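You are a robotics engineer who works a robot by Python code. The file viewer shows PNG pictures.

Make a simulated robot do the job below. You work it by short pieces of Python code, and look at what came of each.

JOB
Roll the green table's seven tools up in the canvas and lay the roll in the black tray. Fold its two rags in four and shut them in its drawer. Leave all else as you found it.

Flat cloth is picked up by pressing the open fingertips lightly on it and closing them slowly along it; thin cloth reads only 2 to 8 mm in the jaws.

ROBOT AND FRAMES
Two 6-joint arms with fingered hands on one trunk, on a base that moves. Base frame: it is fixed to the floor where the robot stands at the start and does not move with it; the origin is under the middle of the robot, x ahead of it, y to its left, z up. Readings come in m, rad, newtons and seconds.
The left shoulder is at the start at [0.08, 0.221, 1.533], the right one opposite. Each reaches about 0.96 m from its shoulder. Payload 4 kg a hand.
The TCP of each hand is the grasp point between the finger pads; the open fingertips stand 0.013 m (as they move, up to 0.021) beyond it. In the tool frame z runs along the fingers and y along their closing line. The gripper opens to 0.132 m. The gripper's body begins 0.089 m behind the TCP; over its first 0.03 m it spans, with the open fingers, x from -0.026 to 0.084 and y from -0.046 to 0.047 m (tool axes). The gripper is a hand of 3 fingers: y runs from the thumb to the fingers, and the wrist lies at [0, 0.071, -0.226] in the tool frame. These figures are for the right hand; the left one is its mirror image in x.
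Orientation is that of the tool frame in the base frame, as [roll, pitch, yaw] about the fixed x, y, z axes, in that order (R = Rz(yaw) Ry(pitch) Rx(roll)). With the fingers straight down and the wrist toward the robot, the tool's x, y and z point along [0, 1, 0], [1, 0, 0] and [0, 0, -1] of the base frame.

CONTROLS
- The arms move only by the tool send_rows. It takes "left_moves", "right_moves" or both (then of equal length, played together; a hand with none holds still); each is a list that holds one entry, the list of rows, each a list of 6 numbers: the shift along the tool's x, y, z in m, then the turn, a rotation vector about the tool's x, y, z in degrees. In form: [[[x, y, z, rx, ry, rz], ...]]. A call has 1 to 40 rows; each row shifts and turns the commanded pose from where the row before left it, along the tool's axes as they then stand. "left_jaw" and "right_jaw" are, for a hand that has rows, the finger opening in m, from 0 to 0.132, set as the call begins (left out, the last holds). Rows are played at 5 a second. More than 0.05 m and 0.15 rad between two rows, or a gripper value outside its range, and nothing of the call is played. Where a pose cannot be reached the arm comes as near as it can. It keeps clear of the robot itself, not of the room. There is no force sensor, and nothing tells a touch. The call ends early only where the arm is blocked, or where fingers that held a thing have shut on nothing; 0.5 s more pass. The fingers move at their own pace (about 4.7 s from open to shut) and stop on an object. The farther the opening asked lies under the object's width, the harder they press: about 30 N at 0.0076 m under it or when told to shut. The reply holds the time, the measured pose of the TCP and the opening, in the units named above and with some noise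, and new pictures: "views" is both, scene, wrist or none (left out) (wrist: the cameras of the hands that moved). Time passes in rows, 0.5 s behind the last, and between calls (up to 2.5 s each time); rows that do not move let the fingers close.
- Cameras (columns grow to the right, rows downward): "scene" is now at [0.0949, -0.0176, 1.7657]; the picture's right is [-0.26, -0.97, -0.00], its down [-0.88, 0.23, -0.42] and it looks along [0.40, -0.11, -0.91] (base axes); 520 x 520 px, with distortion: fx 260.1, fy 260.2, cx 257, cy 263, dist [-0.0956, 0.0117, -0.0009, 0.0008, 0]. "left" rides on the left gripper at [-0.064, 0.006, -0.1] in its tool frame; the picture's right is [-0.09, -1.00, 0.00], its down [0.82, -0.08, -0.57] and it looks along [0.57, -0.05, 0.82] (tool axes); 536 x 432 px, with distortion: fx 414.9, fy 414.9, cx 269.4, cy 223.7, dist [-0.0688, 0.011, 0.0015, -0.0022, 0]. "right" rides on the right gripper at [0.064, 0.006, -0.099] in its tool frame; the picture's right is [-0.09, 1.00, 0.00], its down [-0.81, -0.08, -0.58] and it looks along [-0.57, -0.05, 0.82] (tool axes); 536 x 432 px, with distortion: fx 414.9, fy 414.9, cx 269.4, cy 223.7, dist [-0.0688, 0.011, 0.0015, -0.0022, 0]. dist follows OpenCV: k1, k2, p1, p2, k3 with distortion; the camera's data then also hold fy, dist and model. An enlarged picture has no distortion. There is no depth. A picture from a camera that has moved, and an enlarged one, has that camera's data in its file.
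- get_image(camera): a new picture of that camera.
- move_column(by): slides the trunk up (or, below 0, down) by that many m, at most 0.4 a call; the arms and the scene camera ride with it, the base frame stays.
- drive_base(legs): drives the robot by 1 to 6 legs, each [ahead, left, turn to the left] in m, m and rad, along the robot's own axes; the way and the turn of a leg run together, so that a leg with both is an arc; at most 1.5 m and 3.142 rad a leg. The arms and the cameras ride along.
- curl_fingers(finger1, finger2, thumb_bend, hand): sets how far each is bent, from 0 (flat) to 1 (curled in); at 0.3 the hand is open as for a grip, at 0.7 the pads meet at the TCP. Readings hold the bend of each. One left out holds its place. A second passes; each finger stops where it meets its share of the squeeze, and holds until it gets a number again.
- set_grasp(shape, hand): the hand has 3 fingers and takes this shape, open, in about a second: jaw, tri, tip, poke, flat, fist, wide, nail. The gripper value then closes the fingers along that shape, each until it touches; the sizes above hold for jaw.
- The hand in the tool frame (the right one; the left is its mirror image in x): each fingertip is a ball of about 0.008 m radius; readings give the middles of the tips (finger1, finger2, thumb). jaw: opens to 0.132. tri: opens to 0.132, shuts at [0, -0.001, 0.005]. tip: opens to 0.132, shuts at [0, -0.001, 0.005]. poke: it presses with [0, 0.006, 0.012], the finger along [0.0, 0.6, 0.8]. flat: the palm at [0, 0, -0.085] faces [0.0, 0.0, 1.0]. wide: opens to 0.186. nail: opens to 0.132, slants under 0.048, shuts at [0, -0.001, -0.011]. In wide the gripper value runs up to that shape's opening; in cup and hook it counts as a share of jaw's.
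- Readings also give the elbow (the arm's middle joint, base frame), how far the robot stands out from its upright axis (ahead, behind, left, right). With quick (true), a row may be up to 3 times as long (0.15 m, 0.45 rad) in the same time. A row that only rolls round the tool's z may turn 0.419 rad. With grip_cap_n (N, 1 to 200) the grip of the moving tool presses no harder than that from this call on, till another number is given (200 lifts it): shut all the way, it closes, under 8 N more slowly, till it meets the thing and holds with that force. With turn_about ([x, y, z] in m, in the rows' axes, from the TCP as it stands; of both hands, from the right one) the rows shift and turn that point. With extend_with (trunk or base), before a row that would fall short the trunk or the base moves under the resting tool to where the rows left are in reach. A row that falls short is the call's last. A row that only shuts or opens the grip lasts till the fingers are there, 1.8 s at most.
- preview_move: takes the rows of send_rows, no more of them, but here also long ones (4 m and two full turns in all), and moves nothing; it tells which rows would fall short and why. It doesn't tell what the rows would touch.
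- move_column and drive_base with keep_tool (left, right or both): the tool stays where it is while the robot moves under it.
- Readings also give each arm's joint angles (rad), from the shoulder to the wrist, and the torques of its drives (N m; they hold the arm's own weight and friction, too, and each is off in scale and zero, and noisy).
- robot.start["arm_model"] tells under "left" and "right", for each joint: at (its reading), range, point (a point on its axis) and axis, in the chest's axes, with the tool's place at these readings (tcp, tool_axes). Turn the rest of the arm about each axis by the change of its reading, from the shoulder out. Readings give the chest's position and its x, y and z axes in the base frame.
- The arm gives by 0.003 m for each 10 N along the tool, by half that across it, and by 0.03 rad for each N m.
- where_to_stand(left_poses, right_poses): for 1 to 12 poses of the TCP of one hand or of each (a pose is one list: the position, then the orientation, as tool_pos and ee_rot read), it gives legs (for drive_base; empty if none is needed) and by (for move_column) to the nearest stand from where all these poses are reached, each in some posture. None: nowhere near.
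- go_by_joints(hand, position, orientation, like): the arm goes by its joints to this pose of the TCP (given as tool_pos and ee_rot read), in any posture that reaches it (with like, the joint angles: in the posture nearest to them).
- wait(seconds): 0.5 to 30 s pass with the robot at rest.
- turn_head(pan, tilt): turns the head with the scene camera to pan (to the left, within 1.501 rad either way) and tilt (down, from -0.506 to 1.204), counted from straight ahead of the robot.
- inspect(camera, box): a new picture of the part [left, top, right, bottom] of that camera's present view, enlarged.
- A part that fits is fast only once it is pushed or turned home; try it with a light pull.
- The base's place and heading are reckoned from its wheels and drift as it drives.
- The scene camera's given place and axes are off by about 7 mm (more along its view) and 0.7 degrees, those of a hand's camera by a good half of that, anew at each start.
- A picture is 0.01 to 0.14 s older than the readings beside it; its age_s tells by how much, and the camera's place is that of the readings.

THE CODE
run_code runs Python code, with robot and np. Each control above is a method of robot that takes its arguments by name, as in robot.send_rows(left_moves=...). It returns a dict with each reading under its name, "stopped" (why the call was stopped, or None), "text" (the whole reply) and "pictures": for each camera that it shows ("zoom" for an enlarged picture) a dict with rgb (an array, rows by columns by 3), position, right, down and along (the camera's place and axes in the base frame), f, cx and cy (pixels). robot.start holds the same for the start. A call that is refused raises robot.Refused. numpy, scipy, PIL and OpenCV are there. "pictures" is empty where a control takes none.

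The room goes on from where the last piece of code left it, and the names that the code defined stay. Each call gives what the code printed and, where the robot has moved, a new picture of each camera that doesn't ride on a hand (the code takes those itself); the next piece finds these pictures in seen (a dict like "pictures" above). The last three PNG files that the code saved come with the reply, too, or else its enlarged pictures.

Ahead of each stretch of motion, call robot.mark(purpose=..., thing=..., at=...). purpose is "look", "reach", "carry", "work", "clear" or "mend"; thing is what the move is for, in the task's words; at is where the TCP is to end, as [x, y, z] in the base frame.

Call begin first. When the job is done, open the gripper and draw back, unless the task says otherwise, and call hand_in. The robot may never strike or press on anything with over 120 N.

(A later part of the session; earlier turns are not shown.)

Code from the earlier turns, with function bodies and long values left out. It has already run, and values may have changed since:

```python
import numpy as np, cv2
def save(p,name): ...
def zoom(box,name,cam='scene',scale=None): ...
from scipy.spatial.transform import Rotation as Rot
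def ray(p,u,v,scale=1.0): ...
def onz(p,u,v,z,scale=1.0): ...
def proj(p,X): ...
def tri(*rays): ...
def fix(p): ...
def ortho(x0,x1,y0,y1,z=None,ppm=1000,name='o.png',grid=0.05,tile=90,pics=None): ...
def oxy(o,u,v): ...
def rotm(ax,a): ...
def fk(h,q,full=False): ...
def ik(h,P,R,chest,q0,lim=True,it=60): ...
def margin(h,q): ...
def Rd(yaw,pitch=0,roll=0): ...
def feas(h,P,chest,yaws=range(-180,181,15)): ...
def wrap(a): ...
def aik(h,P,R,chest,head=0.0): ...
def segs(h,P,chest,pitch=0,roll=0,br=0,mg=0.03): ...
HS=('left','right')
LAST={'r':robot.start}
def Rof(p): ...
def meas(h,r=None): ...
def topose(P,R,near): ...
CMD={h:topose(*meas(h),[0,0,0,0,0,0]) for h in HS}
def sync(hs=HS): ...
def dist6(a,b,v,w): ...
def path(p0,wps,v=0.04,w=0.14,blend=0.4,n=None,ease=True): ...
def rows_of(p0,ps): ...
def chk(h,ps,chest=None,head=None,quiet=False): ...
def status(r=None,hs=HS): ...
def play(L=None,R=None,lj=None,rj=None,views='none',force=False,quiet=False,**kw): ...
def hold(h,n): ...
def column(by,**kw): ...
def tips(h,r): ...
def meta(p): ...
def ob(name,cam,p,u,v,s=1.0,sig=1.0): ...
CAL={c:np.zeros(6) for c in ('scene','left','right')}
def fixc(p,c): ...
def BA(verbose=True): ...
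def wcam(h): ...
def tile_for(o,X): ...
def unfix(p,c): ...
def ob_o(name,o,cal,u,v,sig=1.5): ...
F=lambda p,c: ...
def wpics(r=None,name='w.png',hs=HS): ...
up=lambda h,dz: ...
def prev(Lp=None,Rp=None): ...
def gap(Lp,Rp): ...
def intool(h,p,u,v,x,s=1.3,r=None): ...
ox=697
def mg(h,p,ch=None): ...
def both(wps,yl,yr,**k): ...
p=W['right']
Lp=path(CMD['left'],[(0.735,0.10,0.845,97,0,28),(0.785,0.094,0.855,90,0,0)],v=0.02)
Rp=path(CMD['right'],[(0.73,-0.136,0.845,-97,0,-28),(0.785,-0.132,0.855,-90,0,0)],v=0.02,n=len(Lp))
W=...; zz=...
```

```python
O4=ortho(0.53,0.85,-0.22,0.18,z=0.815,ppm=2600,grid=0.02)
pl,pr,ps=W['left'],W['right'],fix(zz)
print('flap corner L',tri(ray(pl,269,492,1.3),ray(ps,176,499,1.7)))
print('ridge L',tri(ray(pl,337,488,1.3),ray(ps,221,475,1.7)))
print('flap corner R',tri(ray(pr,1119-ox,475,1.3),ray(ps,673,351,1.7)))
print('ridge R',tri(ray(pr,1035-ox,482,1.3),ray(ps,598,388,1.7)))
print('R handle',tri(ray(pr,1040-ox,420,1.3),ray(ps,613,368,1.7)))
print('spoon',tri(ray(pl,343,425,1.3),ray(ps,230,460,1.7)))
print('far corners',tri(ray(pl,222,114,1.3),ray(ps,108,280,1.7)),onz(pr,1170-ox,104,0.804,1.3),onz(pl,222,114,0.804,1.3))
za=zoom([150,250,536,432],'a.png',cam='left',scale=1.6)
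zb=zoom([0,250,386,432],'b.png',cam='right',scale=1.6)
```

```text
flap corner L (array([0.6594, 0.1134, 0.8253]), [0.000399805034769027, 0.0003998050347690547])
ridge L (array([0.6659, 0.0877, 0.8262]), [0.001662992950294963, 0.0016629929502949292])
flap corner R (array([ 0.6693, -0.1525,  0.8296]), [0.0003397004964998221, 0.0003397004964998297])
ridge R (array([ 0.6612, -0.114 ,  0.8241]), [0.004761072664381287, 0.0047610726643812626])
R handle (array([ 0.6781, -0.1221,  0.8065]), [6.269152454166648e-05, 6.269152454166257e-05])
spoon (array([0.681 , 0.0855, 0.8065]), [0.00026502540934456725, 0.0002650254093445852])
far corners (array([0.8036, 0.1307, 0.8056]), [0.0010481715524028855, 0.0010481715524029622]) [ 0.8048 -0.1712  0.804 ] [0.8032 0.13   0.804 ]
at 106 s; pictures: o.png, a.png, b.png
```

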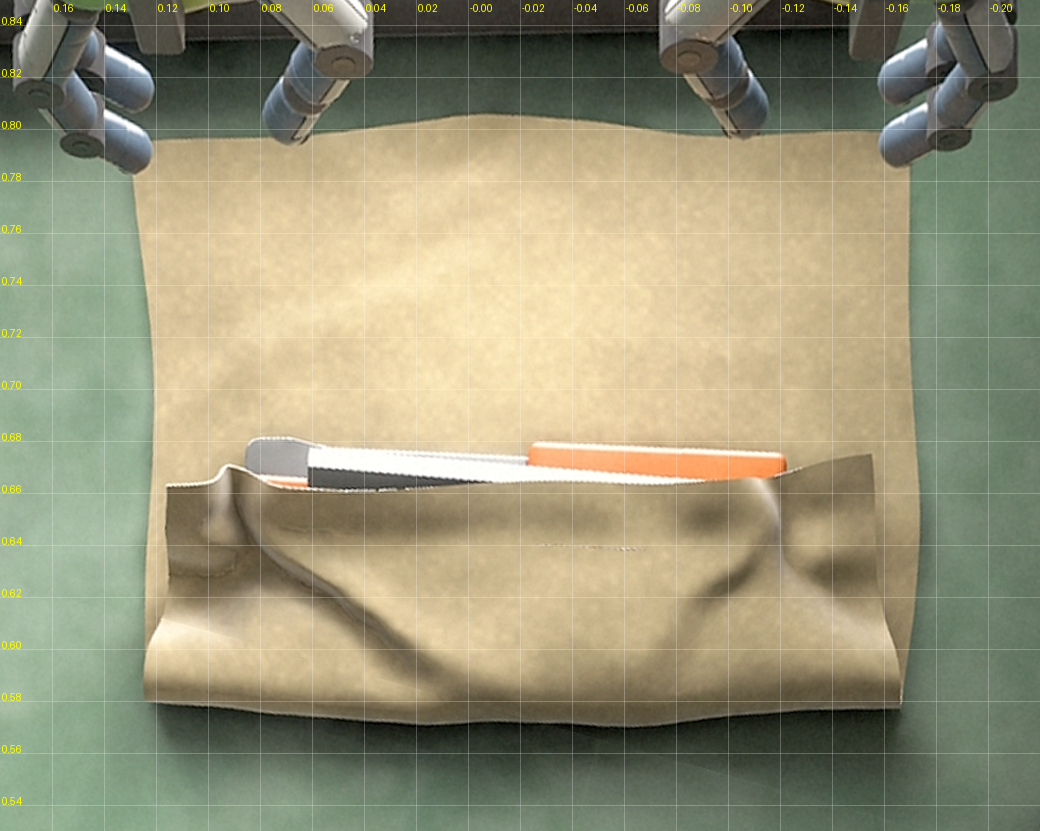

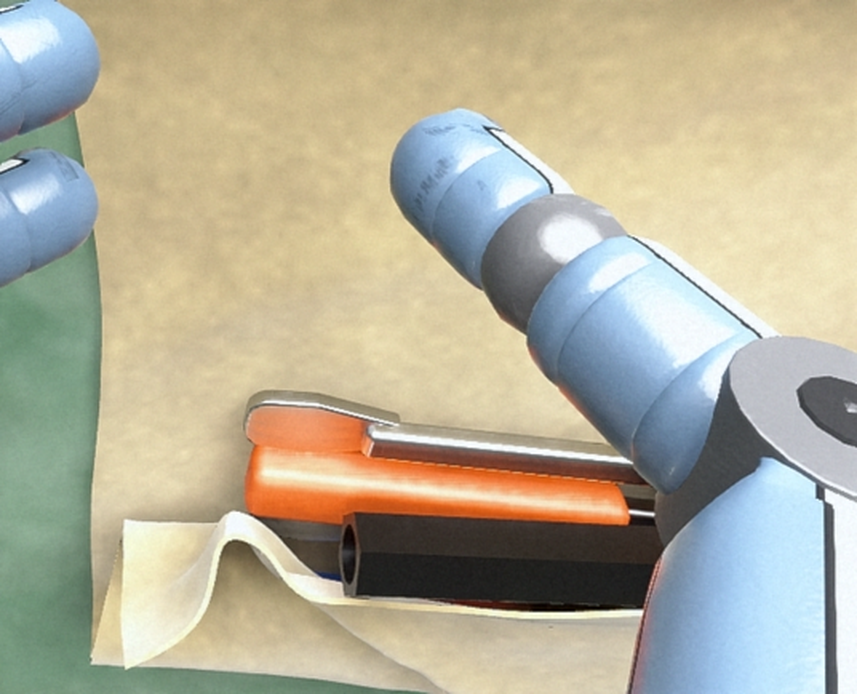

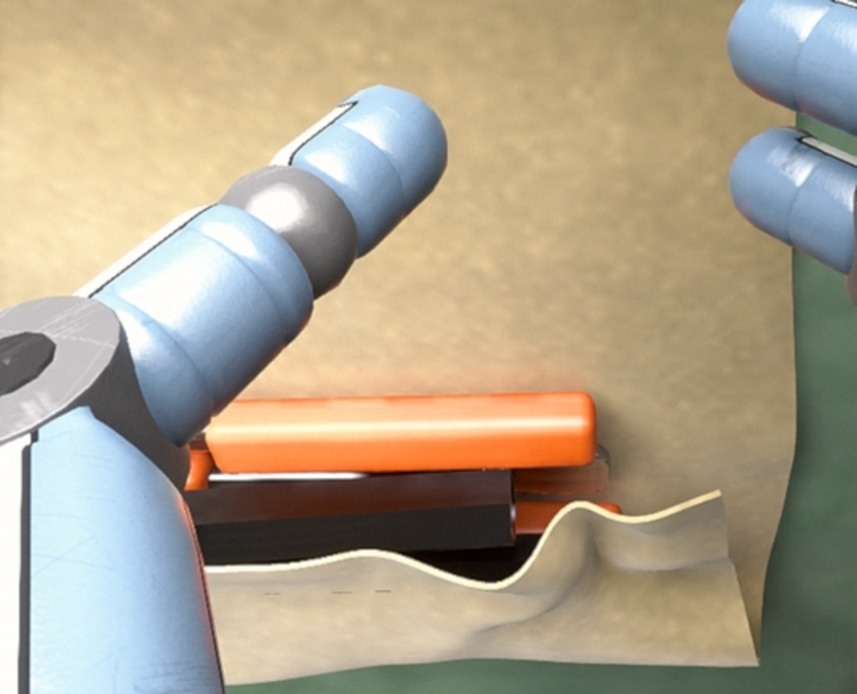

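```python
pa,pb=fixc(za,CAL['left']),fixc(zb,CAL['right'])
print('gauge end',[onz(pa,325,577,z,1.6) for z in (0.81,0.816,0.822)])
print('black L end centre',[onz(pa,350,555,z,1.6) for z in (0.815,0.82,0.825,0.83)], 'scene',[onz(ps,279,460,z,1.7) for z in (0.82,0.83)])
print('black R end centre',[onz(pb,513,518,z,1.6) for z in (0.815,0.82,0.825,0.83)])
print('black top far edge',tri(ray(pa,347,555,1.6),ray(ps,277,446,1.7)))
print('M handle',[onz(pa,250,480,z,1.6) for z in (0.81,0.815)],'L handle',onz(pb,620,510,0.815,1.6))
print('edge at stations',[ (onz(pa,420,605,z,1.6),onz(ps,300,470,z,1.7),onz(pb,420,560,z,1.6),onz(ps,530,408,z,1.7)) for z in (0.83,0.84)])
print(Rd(180,45)[:,2])
for cz in (1.417,1.47,1.52):
    ch=np.array([0.222,0,cz]); print(cz)
    for x,z in [(0.62,0.83),(0.66,0.85)]:
        print('  L',x,[mg('left',(x,0.055,z,-180,p,0),ch) for p in range(55,-61,-15)])
        print('  R',x,[mg('right',(x,-0.091,z,180,p,0),ch) for p in range(55,-61,-15)])
    print('  tray',[(mg('left',(0.912,0.08,0.825,-180,p,0),ch),mg('right',(0.912,-0.066,0.825,180,p,0),ch)) for p in (20,10,0)])
```

```text
gauge end [array([0.6152, 0.057 , 0.81  ]), array([0.625 , 0.0587, 0.816 ]), array([0.6348, 0.0604, 0.822 ])]
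black L end centre [array([0.6345, 0.0531, 0.815 ]), array([0.6423, 0.0547, 0.82  ]), array([0.6501, 0.0563, 0.825 ]), array([0.6578, 0.0579, 0.83  ])] scene [array([0.6685, 0.0598, 0.82  ]), array([0.6643, 0.0589, 0.83  ])]
black R end centre [array([ 0.6418, -0.0984,  0.815 ]), array([ 0.649 , -0.0998,  0.82  ]), array([ 0.6563, -0.1012,  0.825 ]), array([ 0.6635, -0.1026,  0.83  ])]
black top far edge (array([0.6689, 0.0593, 0.8369]), [0.001554634273675053, 0.0015546342736750484])
M handle [array([0.6574, 0.0825, 0.81  ]), array([0.6642, 0.0831, 0.815 ])] L handle [ 0.6428 -0.1274  0.815 ]
edge at stations [(array([0.6377, 0.0366, 0.83  ]), array([0.6561, 0.0496, 0.83  ]), array([ 0.648 , -0.0766,  0.83  ]), array([ 0.6579, -0.0717,  0.83  ])), (array([0.6548, 0.0415, 0.84  ]), array([0.6521, 0.0488, 0.84  ]), array([ 0.6637, -0.0814,  0.84  ]), array([ 0.6538, -0.071 ,  0.84  ]))]
[ 0.7071 -0.     -0.7071]
1.417
  L 0.62 [0.74, 0.72, 0.64, 0.61, 0.45, 0.32, 0.26, 0.22]
  R 0.62 [0.67, 0.65, 0.6, 0.56, 0.34, 0.23, 0.18, 0.15]
  L 0.66 [0.77, 0.73, 0.64, 0.56, 0.37, 0.27, 0.23, 0.2]
  R 0.66 [0.71, 0.69, 0.59, 0.44, 0.27, 0.19, 0.15, 0.12]
  tray [(0.46, 0.5), (0.29, 0.33), (0.21, 0.24)]
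1.47
  L 0.62 [0.82, 0.77, 0.79, 0.77, 0.5, 0.35, 0.26, 0.21]
  R 0.62 [0.75, 0.7, 0.72, 0.68, 0.38, 0.25, 0.18, 0.14]
  L 0.66 [0.84, 0.81, 0.81, 0.66, 0.42, 0.29, 0.23, 0.19]
  R 0.66 [0.77, 0.75, 0.77, 0.53, 0.31, 0.2, 0.15, 0.12]
  tray [(0.69, 0.75), (0.41, 0.46), (0.29, 0.33)]
1.52
  L 0.62 [0.77, 0.84, 0.84, 0.9, 0.56, 0.37, 0.27, 0.2]
  R 0.62 [0.78, 0.77, 0.78, 0.8, 0.44, 0.27, 0.18, 0.13]
  L 0.66 [0.79, 0.87, 0.89, 0.77, 0.47, 0.32, 0.24, 0.17]
  R 0.66 [0.67, 0.81, 0.83, 0.64, 0.35, 0.22, 0.15, 0.11]
  tray [(0.59, 0.55), (0.46, 0.4), (None, None)]
at 106 s; pictures: none, as the robot has not moved
```

```python
def qof(h,p,ch=None):
    ch=np.array(LAST['r']['chest position']) if ch is None else ch
    return aik(h,p[:3],Rof(np.array(p,float)),ch,LAST['r']['robot x, y, heading'][2])[0]
def jpath(h,p0,p1,bump=(0,0,0),w=0.14,v=0.04,n=None,wbump=(0,0,0)):
    """joint-space turn between two poses; bump = extra shift of the TCP at mid way"""
    ch=np.array(LAST['r']['chest position']); Rh=rotm([0,0,1],LAST['r']['robot x, y, heading'][2])
    p0=np.array(p0,float);p1=np.array(p1,float); q0=qof(h,p0);q1=qof(h,p1); out=[];near=p0
    for t in np.linspace(0,1,61)[1:]:
        q=q0+(q1-q0)*t; q[4:]+=np.array(wbump)*np.sin(np.pi*t)
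        P,R=fk(h,q); p=topose(p0[:3]+(p1[:3]-p0[:3])*t+np.array(bump)*np.sin(np.pi*t)**0.7,Rh@R,near); near=p; out.append(p)
    out[-1]=topose(p1[:3],Rof(p1),out[-2])
    D=np.array([p0]+out); S=np.r_[0,np.cumsum([max(np.linalg.norm(a[:3]-b[:3])/v,np.linalg.norm(Rot.from_matrix(Rof(a).T@Rof(b)).as_rotvec())/w)+1e-9 for a,b in zip(D[:-1],D[1:])])]
    N=max(int(np.ceil(S[-1]+1)),n or 0); wts=np.ones(N); wts[0]=wts[-1]=.5; s=np.cumsum(wts)/wts.sum()*S[-1]
    return [np.array([np.interp(x,S,D[:,k]) for k in range(6)]) for x in s]
def lowest(h,ps,op=0.11):
    sx=-1 if h=='left' else 1
    B=np.array([[.012,op/2+.008,.005,.008],[-.012,op/2+.008,.005,.008],[0,-op/2-.008,.005,.008],[0,.07,-.044,.012],[0,-.07,-.044,.012],[0,0,-.12,.047],[sx*.068,.006,-.105,.022],[0,.03,-.175,.045],[0,.071,-.226,.065]])
    A=np.array([B[:,:3]@Rof(p).T+p[:3] for p in ps]); 
    return dict(zmin=np.round((A[...,2]-B[:,3]).min(1),3),xmax=(A[...,0]+B[:,3]).max(),ymin=(A[...,1]-B[:,3]).min())
def grip_pose(h,y,fx,fz,pitch,op,yaw=None):
    """pose with the near (finger) tips' centres at (fx,fz)"""
    yaw=(-180 if h=='left' else 180) if yaw is None else yaw
    R=Rd(yaw,pitch,0); P=np.array([fx,y,fz])-R@np.array([0,op/2+0.008,0.005]); return np.r_[P,yaw,pitch,0]
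YL,YR=0.052,-0.092
gl=grip_pose('left',YL,0.553,0.835,36,0.11); gr=grip_pose('right',YR,0.553,0.835,36,0.11); print(gl,gr,qof('left',gl),qof('right',gr))
Lp=jpath('left',CMD['left'],gl,bump=(0,0.075,0.05)); Rp=jpath('right',CMD['right'],gr,bump=(0,-0.075,0.05),n=len(Lp))
chk('left',Lp);chk('right',Rp);gap(Lp,Rp);print(lowest('left',Lp),lowest('right',Rp)); print(np.round(Lp[::3],2)); print(prev(Lp,Rp))
```

```text
[   0.601     0.052     0.8761 -180.       36.        0.    ] [  0.601   -0.092    0.8761 180.      36.       0.    ] [-0.9902 -0.4796  0.      2.0147 -1.3006 -1.0001 -1.6894] [-0.8613 -0.5661  0.      2.0614 -1.3113 -0.8651 -1.6822]
  chk left: 37 rows, min margin 0.29 at row 5 [  0.754   0.134   0.89   61.488 -23.676 -18.863], max joint step 0.13
  chk right: 37 rows, min margin 0.26 at row 4 [  0.758  -0.168   0.886 -67.628 -19.737  16.683], max joint step 0.14
  hands gap min 0.014 at row 36
{'zmin': array([0.846, 0.85 , 0.852, 0.852, 0.852, 0.852, 0.851, 0.85 , 0.85 , 0.849, 0.848, 0.848, 0.848, 0.848, 0.849, 0.85 , 0.852, 0.854, 0.857, 0.86 ,
       0.863, 0.867, 0.871, 0.876, 0.88 , 0.885, 0.889, 0.892, 0.884, 0.876, 0.868, 0.861, 0.853, 0.847, 0.84 , 0.832, 0.827]), 'xmax': np.float64(0.8676191424168116), 'ymin': np.float64(-0.012999999999143655)} {'zmin': array([0.847, 0.85 , 0.852, 0.852, 0.852, 0.852, 0.851, 0.85 , 0.849, 0.848, 0.848, 0.847, 0.848, 0.848, 0.849, 0.85 , 0.852, 0.855, 0.857, 0.861,
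       0.864, 0.868, 0.873, 0.877, 0.881, 0.886, 0.89 , 0.89 , 0.882, 0.874, 0.866, 0.859, 0.852, 0.846, 0.839, 0.832, 0.827]), 'xmax': np.float64(0.867443059661826), 'ymin': np.float64(-0.2800375168751904)}
[[   0.78    0.1     0.86   87.4    -1.77   -2.42]
 [   0.76    0.12    0.88   72.01  -14.23  -14.04]
 [   0.75    0.14    0.89   55.91  -28.56  -20.29]
 [   0.73    0.15    0.9    36.25  -42.94  -19.57]
 [   0.72    0.15    0.91    7.79  -54.54   -7.85]
 [   0.7     0.15    0.91  -32.22  -58.18   16.6 ]
 [   0.69    0.15    0.92  -69.24  -50.88   38.42]
 [   0.67    0.14    0.92  -94.    -36.86   47.52]
 [   0.66    0.13    0.91 -111.6   -20.26   47.98]
 [   0.64    0.12    0.91 -126.73   -3.11   43.08]
 [   0.63    0.1     0.9  -142.28   13.35   33.46]
 [   0.61    0.08    0.89 -160.76   27.57   18.18]
 [   0.6     0.05    0.88 -180.     36.      0.  ]]
True
at 106 s; pictures: scene
```

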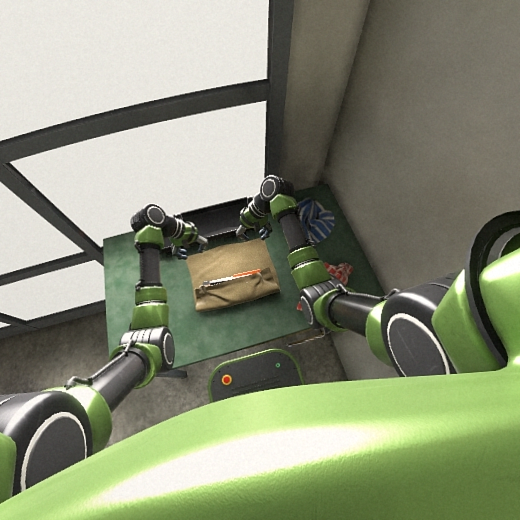

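```python
robot.mark(purpose='reach',thing='canvas with the tools',at=[float(x) for x in gl[:3]])
Lp=jpath('left',CMD['left'],gl,bump=(-0.01,0.075,0.07)); Rp=jpath('right',CMD['right'],gr,bump=(-0.01,-0.075,0.07),n=len(Lp))
chk('left',Lp);chk('right',Rp); print(lowest('left',Lp)['zmin'])
if gap(Lp,Rp)>0.01 and prev(Lp,Rp):
    r=play(Lp,Rp,lj=0.11,rj=0.11,views='wrist'); W=wpics(r)
    zz=zoom([160,235,310,385],'a.png',scale=1.7)
```

```text
chk left: 37 rows, min margin 0.25 at row 5 [  0.748   0.134   0.902  61.488 -23.676 -18.863], max joint step 0.14
  chk right: 37 rows, min margin 0.22 at row 5 [  0.746  -0.173   0.903 -62.402 -24.688  18.682], max joint step 0.14
[0.849 0.855 0.859 0.862 0.863 0.864 0.865 0.865 0.865 0.866 0.866 0.866 0.867 0.867 0.868 0.87  0.872 0.874 0.877 0.88  0.883 0.886 0.89  0.894
 0.897 0.901 0.905 0.907 0.897 0.888 0.879 0.87  0.862 0.853 0.844 0.834 0.827]
  hands gap min 0.014 at row 36
  left: pos [0.6015 0.0518 0.8754] err mm [ 0.5 -0.2 -0.7] deg [-0.2 -0.  -0. ] width 0.111 bend [0.37, 0.37, 0.36]
  right: pos [ 0.6005 -0.0924  0.8772] err mm [-0.5 -0.4  1.1] deg [-0.2 -0.1 -0.1] width 0.1097 bend [0.37, 0.37, 0.37]
  t 115.2 stopped None chest [0.2201, -0.0011, 1.4168]
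at 115 s; pictures: scene, w.png, a.png
```

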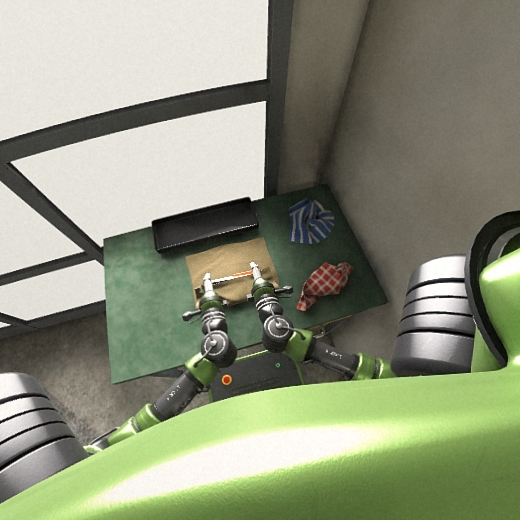

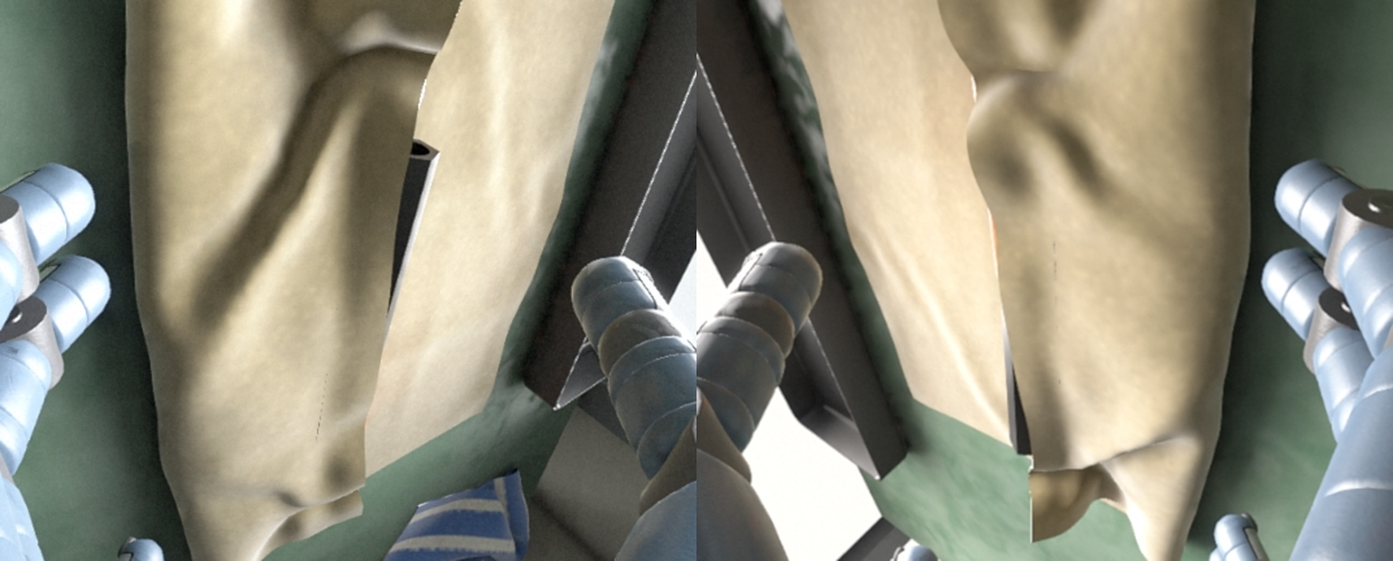

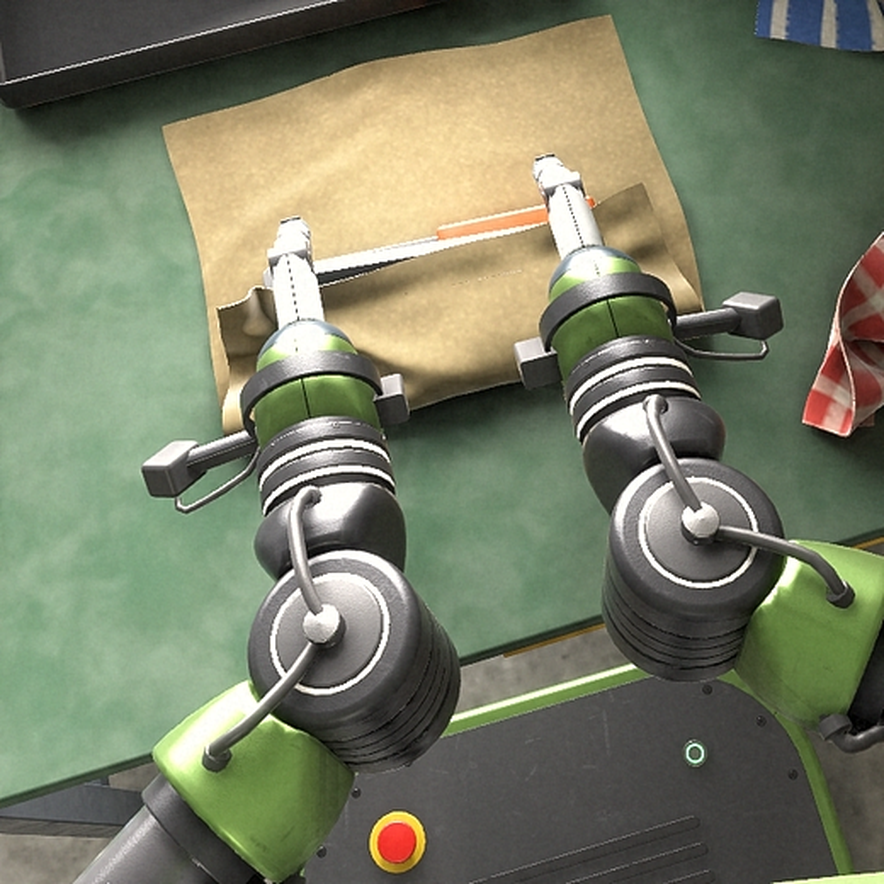

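```python
YL,YR=0.047,-0.087
def gp(wps,op,**k):
    return tuple(path(CMD[h],[grip_pose(h,y,w[0],w[1],w[2],w[3] if len(w)>3 else op) for w in wps],**k) for h,y in (('left',YL),('right',YR)))
robot.mark(purpose='work',thing='canvas, roll up',at=[0.645,YL,0.853])
Lp,Rp=gp([(0.556,0.8105,36),(0.598,0.8115,36)],0.11,v=0.01,blend=0.3)
gap(Lp,Rp)
if prev(Lp,Rp):
    r=play(Lp,Rp,views='wrist'); W=wpics(r)
    zz=zoom([170,225,300,355],'a.png',scale=1.7)
```

```text
hands gap min 0.004 at row 3
  left: pos [0.6459 0.0465 0.8519] err mm [-0.1 -0.5 -0.7] deg [-0.2  0.2  0.1] width 0.1107 bend [0.37, 0.37, 0.36]
  right: pos [ 0.645  -0.087   0.8536] err mm [-1.  0.  1.] deg [-0.2  0.1 -0.1] width 0.1104 bend [0.36, 0.36, 0.37]
  t 117.3 stopped None chest [0.22, -0.0011, 1.4168]
at 118 s; pictures: scene, w.png, a.png
```

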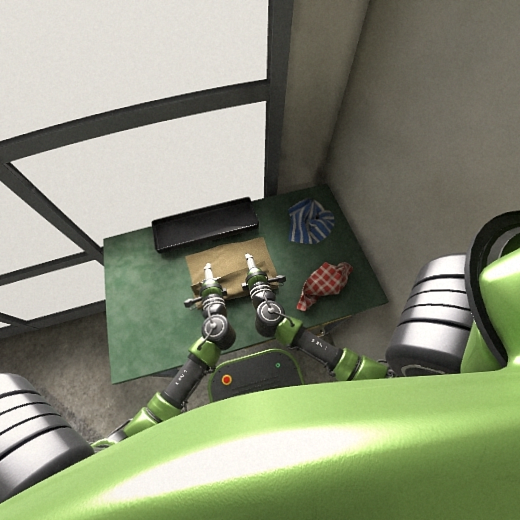

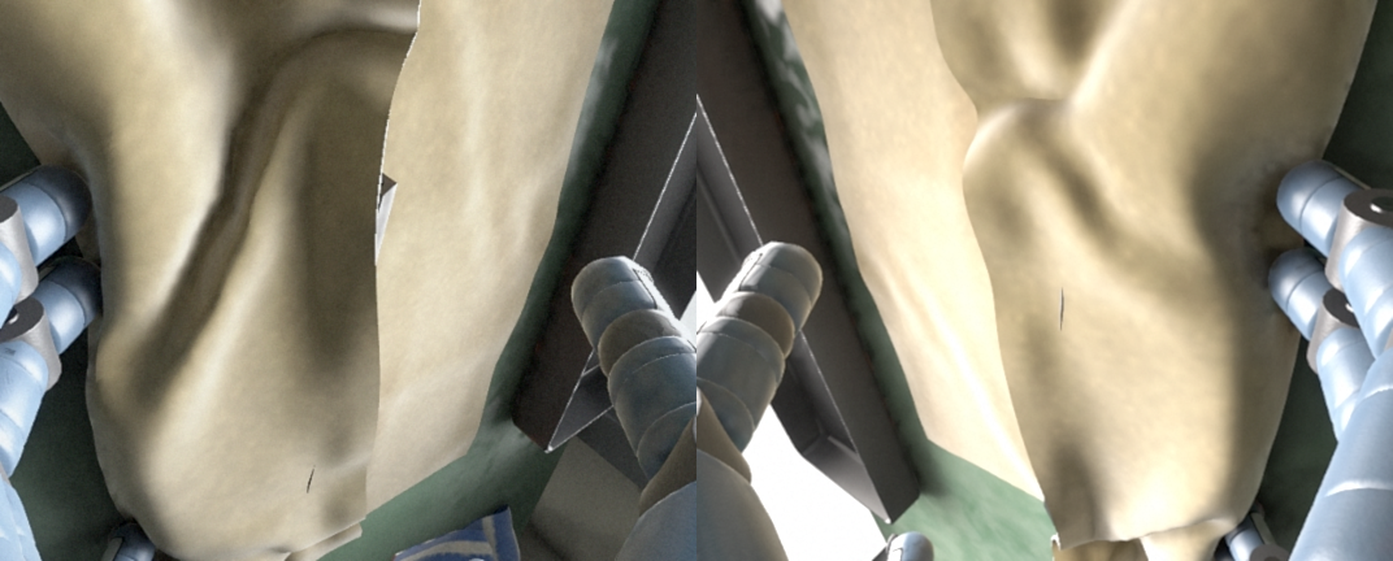

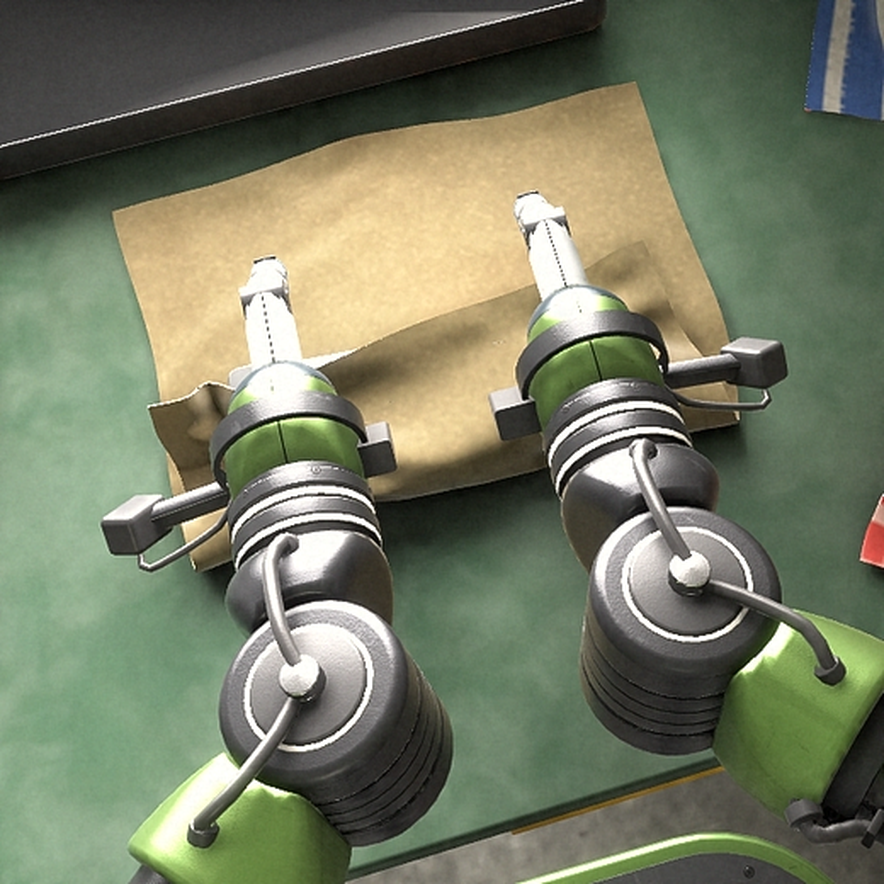

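```python
pl,pr,ps=W['left'],W['right'],fix(zz)
def curve3d(pa,ptsa,sa,pb,ptsb,sb,zr=(0.80,0.90)):
    """points of a curve seen in a, matched to the polyline of the same curve in b"""
    B=np.array(ptsb,float); B=np.concatenate([np.linspace(B[i],B[i+1],40) for i in range(len(B)-1)]); out=[]
    for u,v in ptsa:
        zs=np.linspace(*zr,201); X=np.array([onz(pa,u,v,z,sa) for z in zs]); uv=(proj(pb,X)+.5)*sb-.5
        d=np.linalg.norm(uv[:,None]-B[None],axis=2).min(1); i=d.argmin(); out.append(np.r_[X[i],d[i]])
    return np.array(out)
sc=[(149,406),(185,398),(207,382),(235,385),(350,353),(400,330),(470,305),(535,285),(600,262),(645,242)]
print(curve3d(pl,[(415,30),(390,110),(380,180),(376,260),(378,380),(367,480)],1.3,ps,sc,1.7))
print(curve3d(pr,[(u-ox,v) for u,v in [(945,60),(965,170),(985,260),(1000,350),(1030,470)]],1.3,ps,sc,1.7))
print('black',tri(ray(pl,395,184,1.3),ray(pa,347,555,1.6)), 'far corner',onz(ps,113,212,0.805,1.7),onz(ps,636,83,0.804,1.7))
print('dots',tri(ray(pl,311,480,1.3),ray(pr,1062-ox,310,1.3)))
for h in HS: print(tips(h,LAST['r']))
```

```text
[[ 0.6781  0.095   0.829   0.2373]
 [ 0.6714  0.0771  0.8315  0.8976]
 [ 0.673   0.0575  0.8295  0.2756]
 [ 0.6712  0.0355  0.8345  0.7071]
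 [ 0.6763 -0.0109  0.8385  0.4359]
 [ 0.6823 -0.0728  0.8365  0.6799]]
[[ 0.6912 -0.1245  0.828   0.505 ]
 [ 0.6859 -0.0958  0.833   0.5215]
 [ 0.6832 -0.067   0.834   0.2956]
 [ 0.6786 -0.0358  0.839   0.3187]
 [ 0.6685  0.015   0.8445  0.6958]]
black (array([0.6703, 0.0609, 0.8383]), [0.00034582658342391745, 0.0003458265834240321]) far corner [0.8022 0.1304 0.805 ] [ 0.8049 -0.1718  0.804 ]
dots (array([ 0.656 , -0.057 ,  0.8331]), [0.00024791565445860436, 0.00024791565445868633])
[[0.5975 0.0586 0.8113]
 [0.5978 0.0336 0.8117]
 [0.7009 0.047  0.8865]]
[[ 0.5967 -0.099   0.8125]
 [ 0.5964 -0.0751  0.8122]
 [ 0.6988 -0.0876  0.8881]]
at 118 s; pictures: none, as the robot has not moved
```

```python
Lp,Rp=gp([(0.603,0.83,31),(0.617,0.849,22)],0.11,v=0.01,w=0.08,blend=0.5)
if prev(Lp,Rp):
    r=play(Lp,Rp,views='wrist'); W=wpics(r)
    zz=zoom([170,225,300,355],'a.png',scale=1.7)
```

```text
left: pos [0.6744 0.0468 0.8763] err mm [ 0.9 -0.2 -0.9] deg [-0.  -0.1 -0.3] width 0.1104 bend [0.37, 0.37, 0.36]
  right: pos [ 0.6736 -0.0864  0.8784] err mm [0.1 0.6 1.2] deg [ 0.1 -0.1  0.2] width 0.1097 bend [0.37, 0.37, 0.37]
  t 120.1 stopped None chest [0.2209, -0.001, 1.4168]
at 120 s; pictures: scene, w.png, a.png
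```

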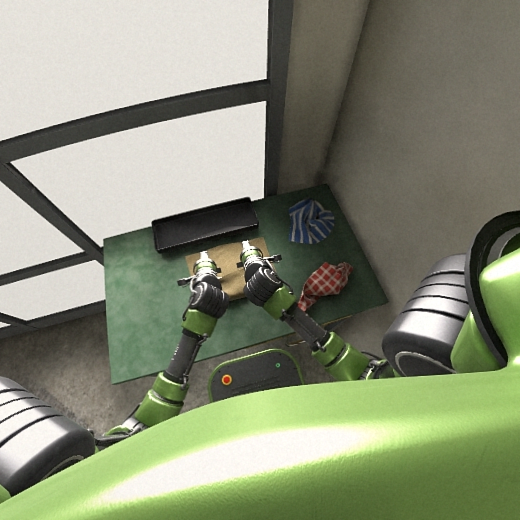

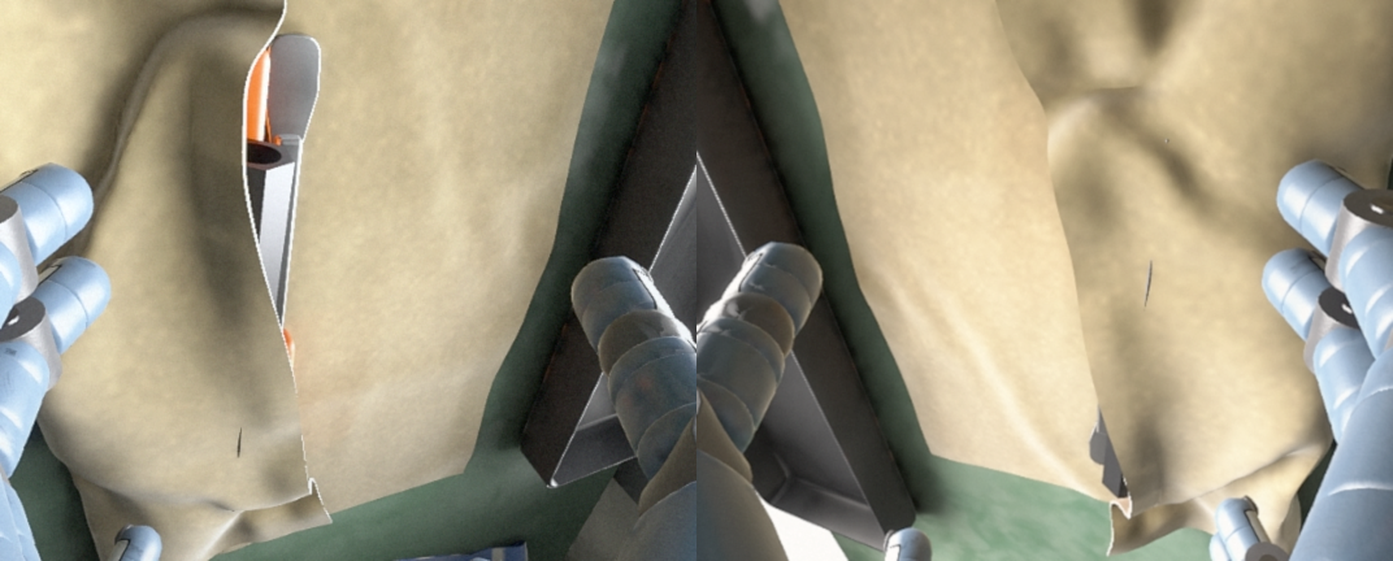

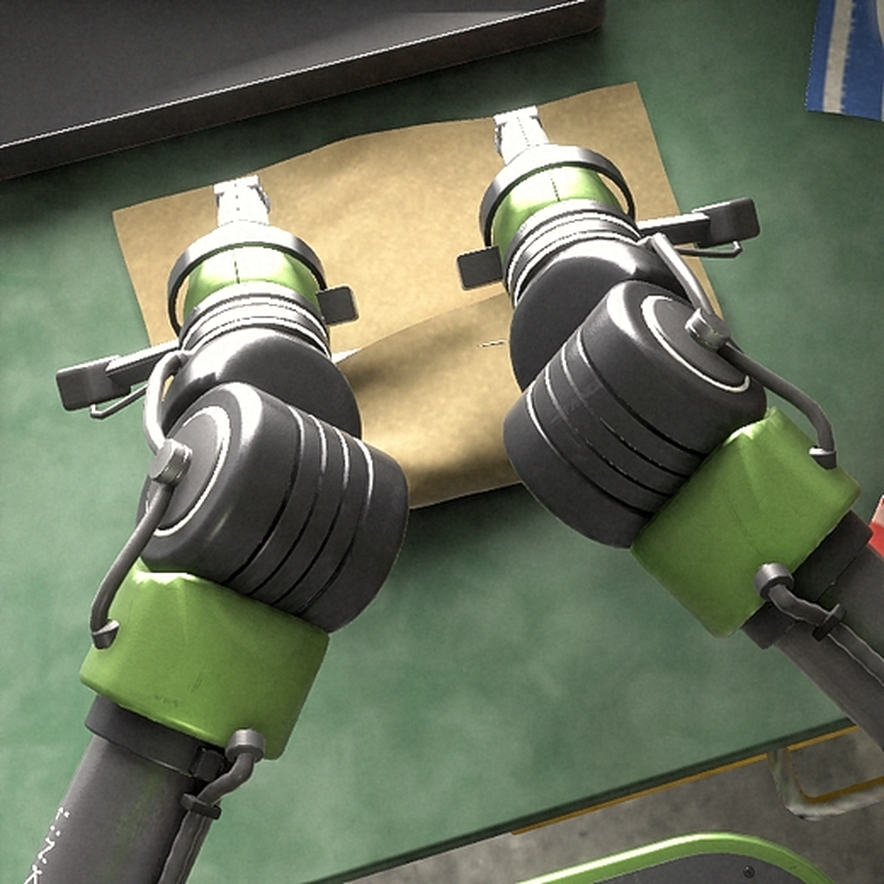

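```python
sync()
def gp2(wl,wr,**k):
    f=lambda h,y,wps,**kk: path(CMD[h],[np.r_[grip_pose(h,y,*w[:4]),w[4:]] for w in wps],**kk)
    a=f('left',YL,wl,**k); b=f('right',YR,wr,**k); n=max(len(a),len(b)); k['n']=n
    return f('left',YL,wl,**k),f('right',YR,wr,**k)
def thumb(h,p,op): return p[:3]+Rof(p)@np.array([0,-op/2-0.009,0.0042])
wl=[(0.585,0.858,28,0.075,0.02),(0.558,0.845,36,0.05,0.015),(0.562,0.8108,36,0.05,0.012),(0.600,0.8118,31.5,0.05,0.01)]
wr=[(0.585,0.858,28,0.075,0.02),(0.558,0.845,36,0.05,0.015),(0.562,0.8108,36,0.05,0.012),(0.599,0.8118,28.5,0.05,0.01)]
Lp,Rp=gp2(wl,wr,blend=0.35)
print(thumb('left',Lp[-1],.05),thumb('right',Rp[-1],.05),len(Lp))
robot.mark(purpose='work',thing='canvas, roll up',at=[float(x) for x in Lp[-1][:3]])
if prev(Lp,Rp):
    r=play(Lp,Rp,lj=0.05,rj=0.05,views='wrist'); W=wpics(r)
    zz=zoom([170,225,300,355],'a.png',scale=1.7)
    for h in HS: print(tips(h,r))
```

```text
[0.6567 0.047  0.8475] [ 0.6575 -0.087   0.8445] 13
  left: pos [0.6251 0.0469 0.8342] err mm [-0.4 -0.1  0.9] deg [ 0.1 -0.1  0.3] width 0.0508 bend [0.55, 0.55, 0.55]
  right: pos [ 0.6259 -0.0876  0.8316] err mm [ 0.3 -0.6 -0.3] deg [-0.1 -0.  -0.5] width 0.0502 bend [0.55, 0.55, 0.55]
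  t 124.0 stopped None chest [0.2201, -0.0011, 1.4168]
[[0.5994 0.0585 0.8131]
 [0.5999 0.0347 0.8122]
 [0.6564 0.0472 0.8489]]
[[ 0.5983 -0.0993  0.8118]
 [ 0.5997 -0.0756  0.8116]
 [ 0.6574 -0.0885  0.8447]]
at 124 s; pictures: scene, w.png, a.png
```

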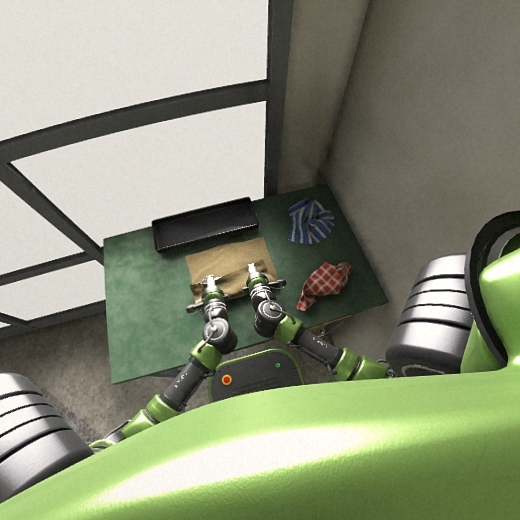

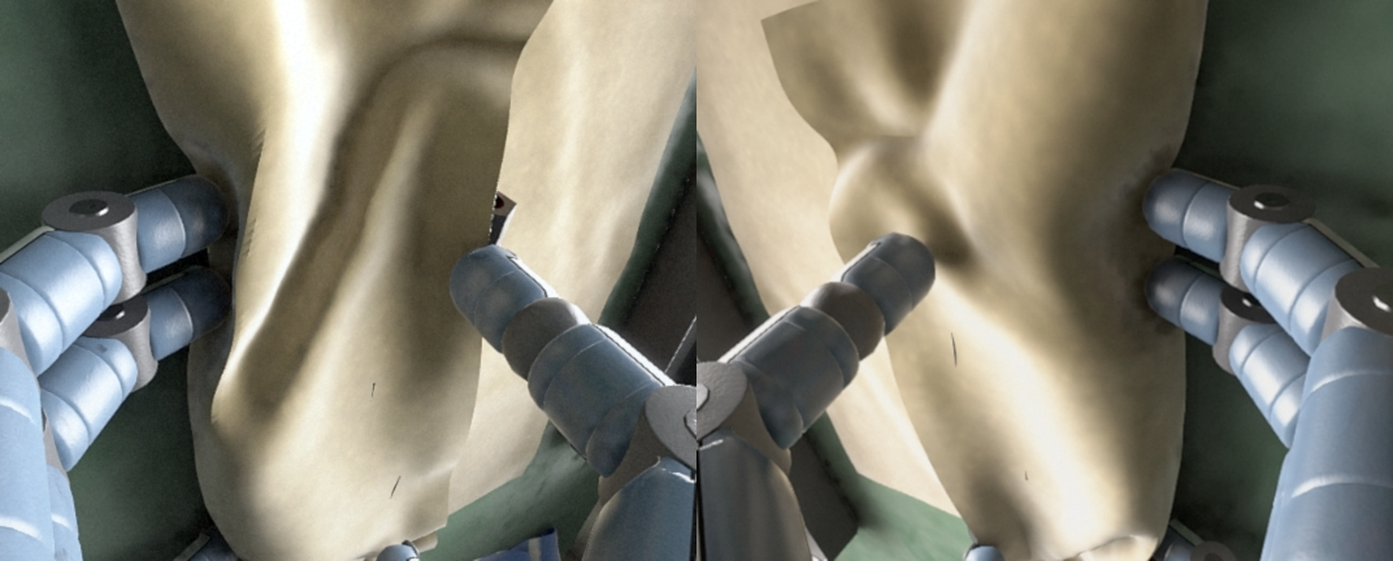

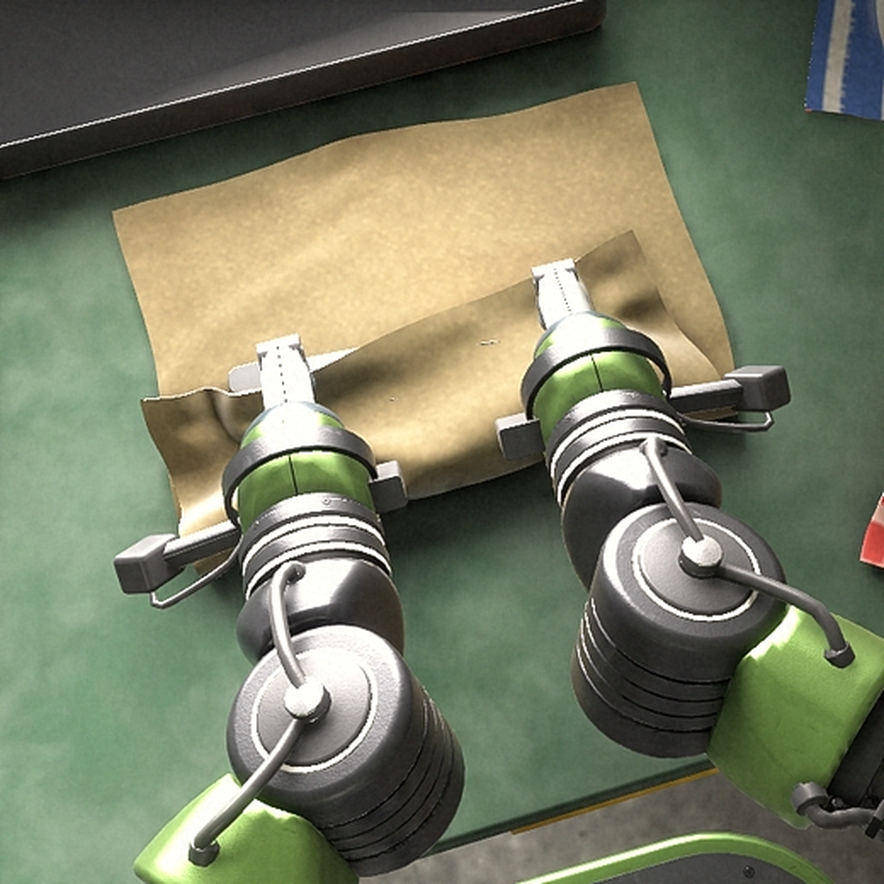

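```python
def tpose(h,y,tx,tz,pitch,op):
    yaw=-180 if h=='left' else 180; R=Rd(yaw,pitch,0)
    return np.r_[np.array([tx,y,tz])-R@np.array([0,-op/2-0.009,0.0042]),yaw,pitch,0]
def fing(p,op): return p[:3]+Rof(p)@np.array([0,op/2+0.008,0.005])
wl=[(0.6595,0.8455,27,0.056),(0.667,0.8445,26,0.056),(0.675,0.840,22.5,0.056),(0.680,0.834,17.5,0.056)]
wr=[(0.660,0.842,24.5,0.056),(0.667,0.8405,23,0.056),(0.675,0.836,19,0.056),(0.680,0.830,14,0.056)]
Lp=[tpose('left',YL,*w) for w in wl]; Rp=[tpose('right',YR,*w) for w in wr]
print([fing(p,.056) for p in Lp],[fing(p,.056) for p in Rp])
Lp=path(CMD['left'],Lp,v=0.005,w=0.06,n=7);Rp=path(CMD['right'],Rp,v=0.005,w=0.06,n=len(Lp))
if prev(Lp,Rp):
    r=play(Lp,Rp,lj=0.056,rj=0.056,views='wrist'); W=wpics(r)
    zz=zoom([170,225,300,355],'a.png',scale=1.7)
    for h in HS: print(tips(h,r))
```

```text
[array([0.5948, 0.047 , 0.8116]), array([0.6017, 0.047 , 0.8118]), array([0.6079, 0.047 , 0.8113]), array([0.6106, 0.047 , 0.8113])] [array([ 0.5939, -0.087 ,  0.811 ]), array([ 0.6001, -0.087 ,  0.8112]), array([ 0.6062, -0.087 ,  0.8115]), array([ 0.6094, -0.087 ,  0.8116])]
  left: pos [0.6428 0.0473 0.8246] err mm [-0.6  0.3 -2.3] deg [-0.1 -0.   0.4] width 0.0347 bend [0.62, 0.6, 0.6]
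  right: pos [ 0.643  -0.0876  0.8248] err mm [-0.1 -0.6 -0.3] deg [-0.2 -0.2 -0.5] width 0.0564 bend [0.53, 0.53, 0.53]
  t 127.0 stopped None chest [0.2199, -0.0012, 1.4168]
[[0.6231 0.0595 0.8147]
 [0.6207 0.0343 0.8127]
 [0.6673 0.0477 0.8296]]
[[ 0.6098 -0.0991  0.811 ]
 [ 0.6094 -0.0756  0.8108]
 [ 0.6804 -0.0888  0.8306]]
at 127 s; pictures: scene, w.png, a.png
```

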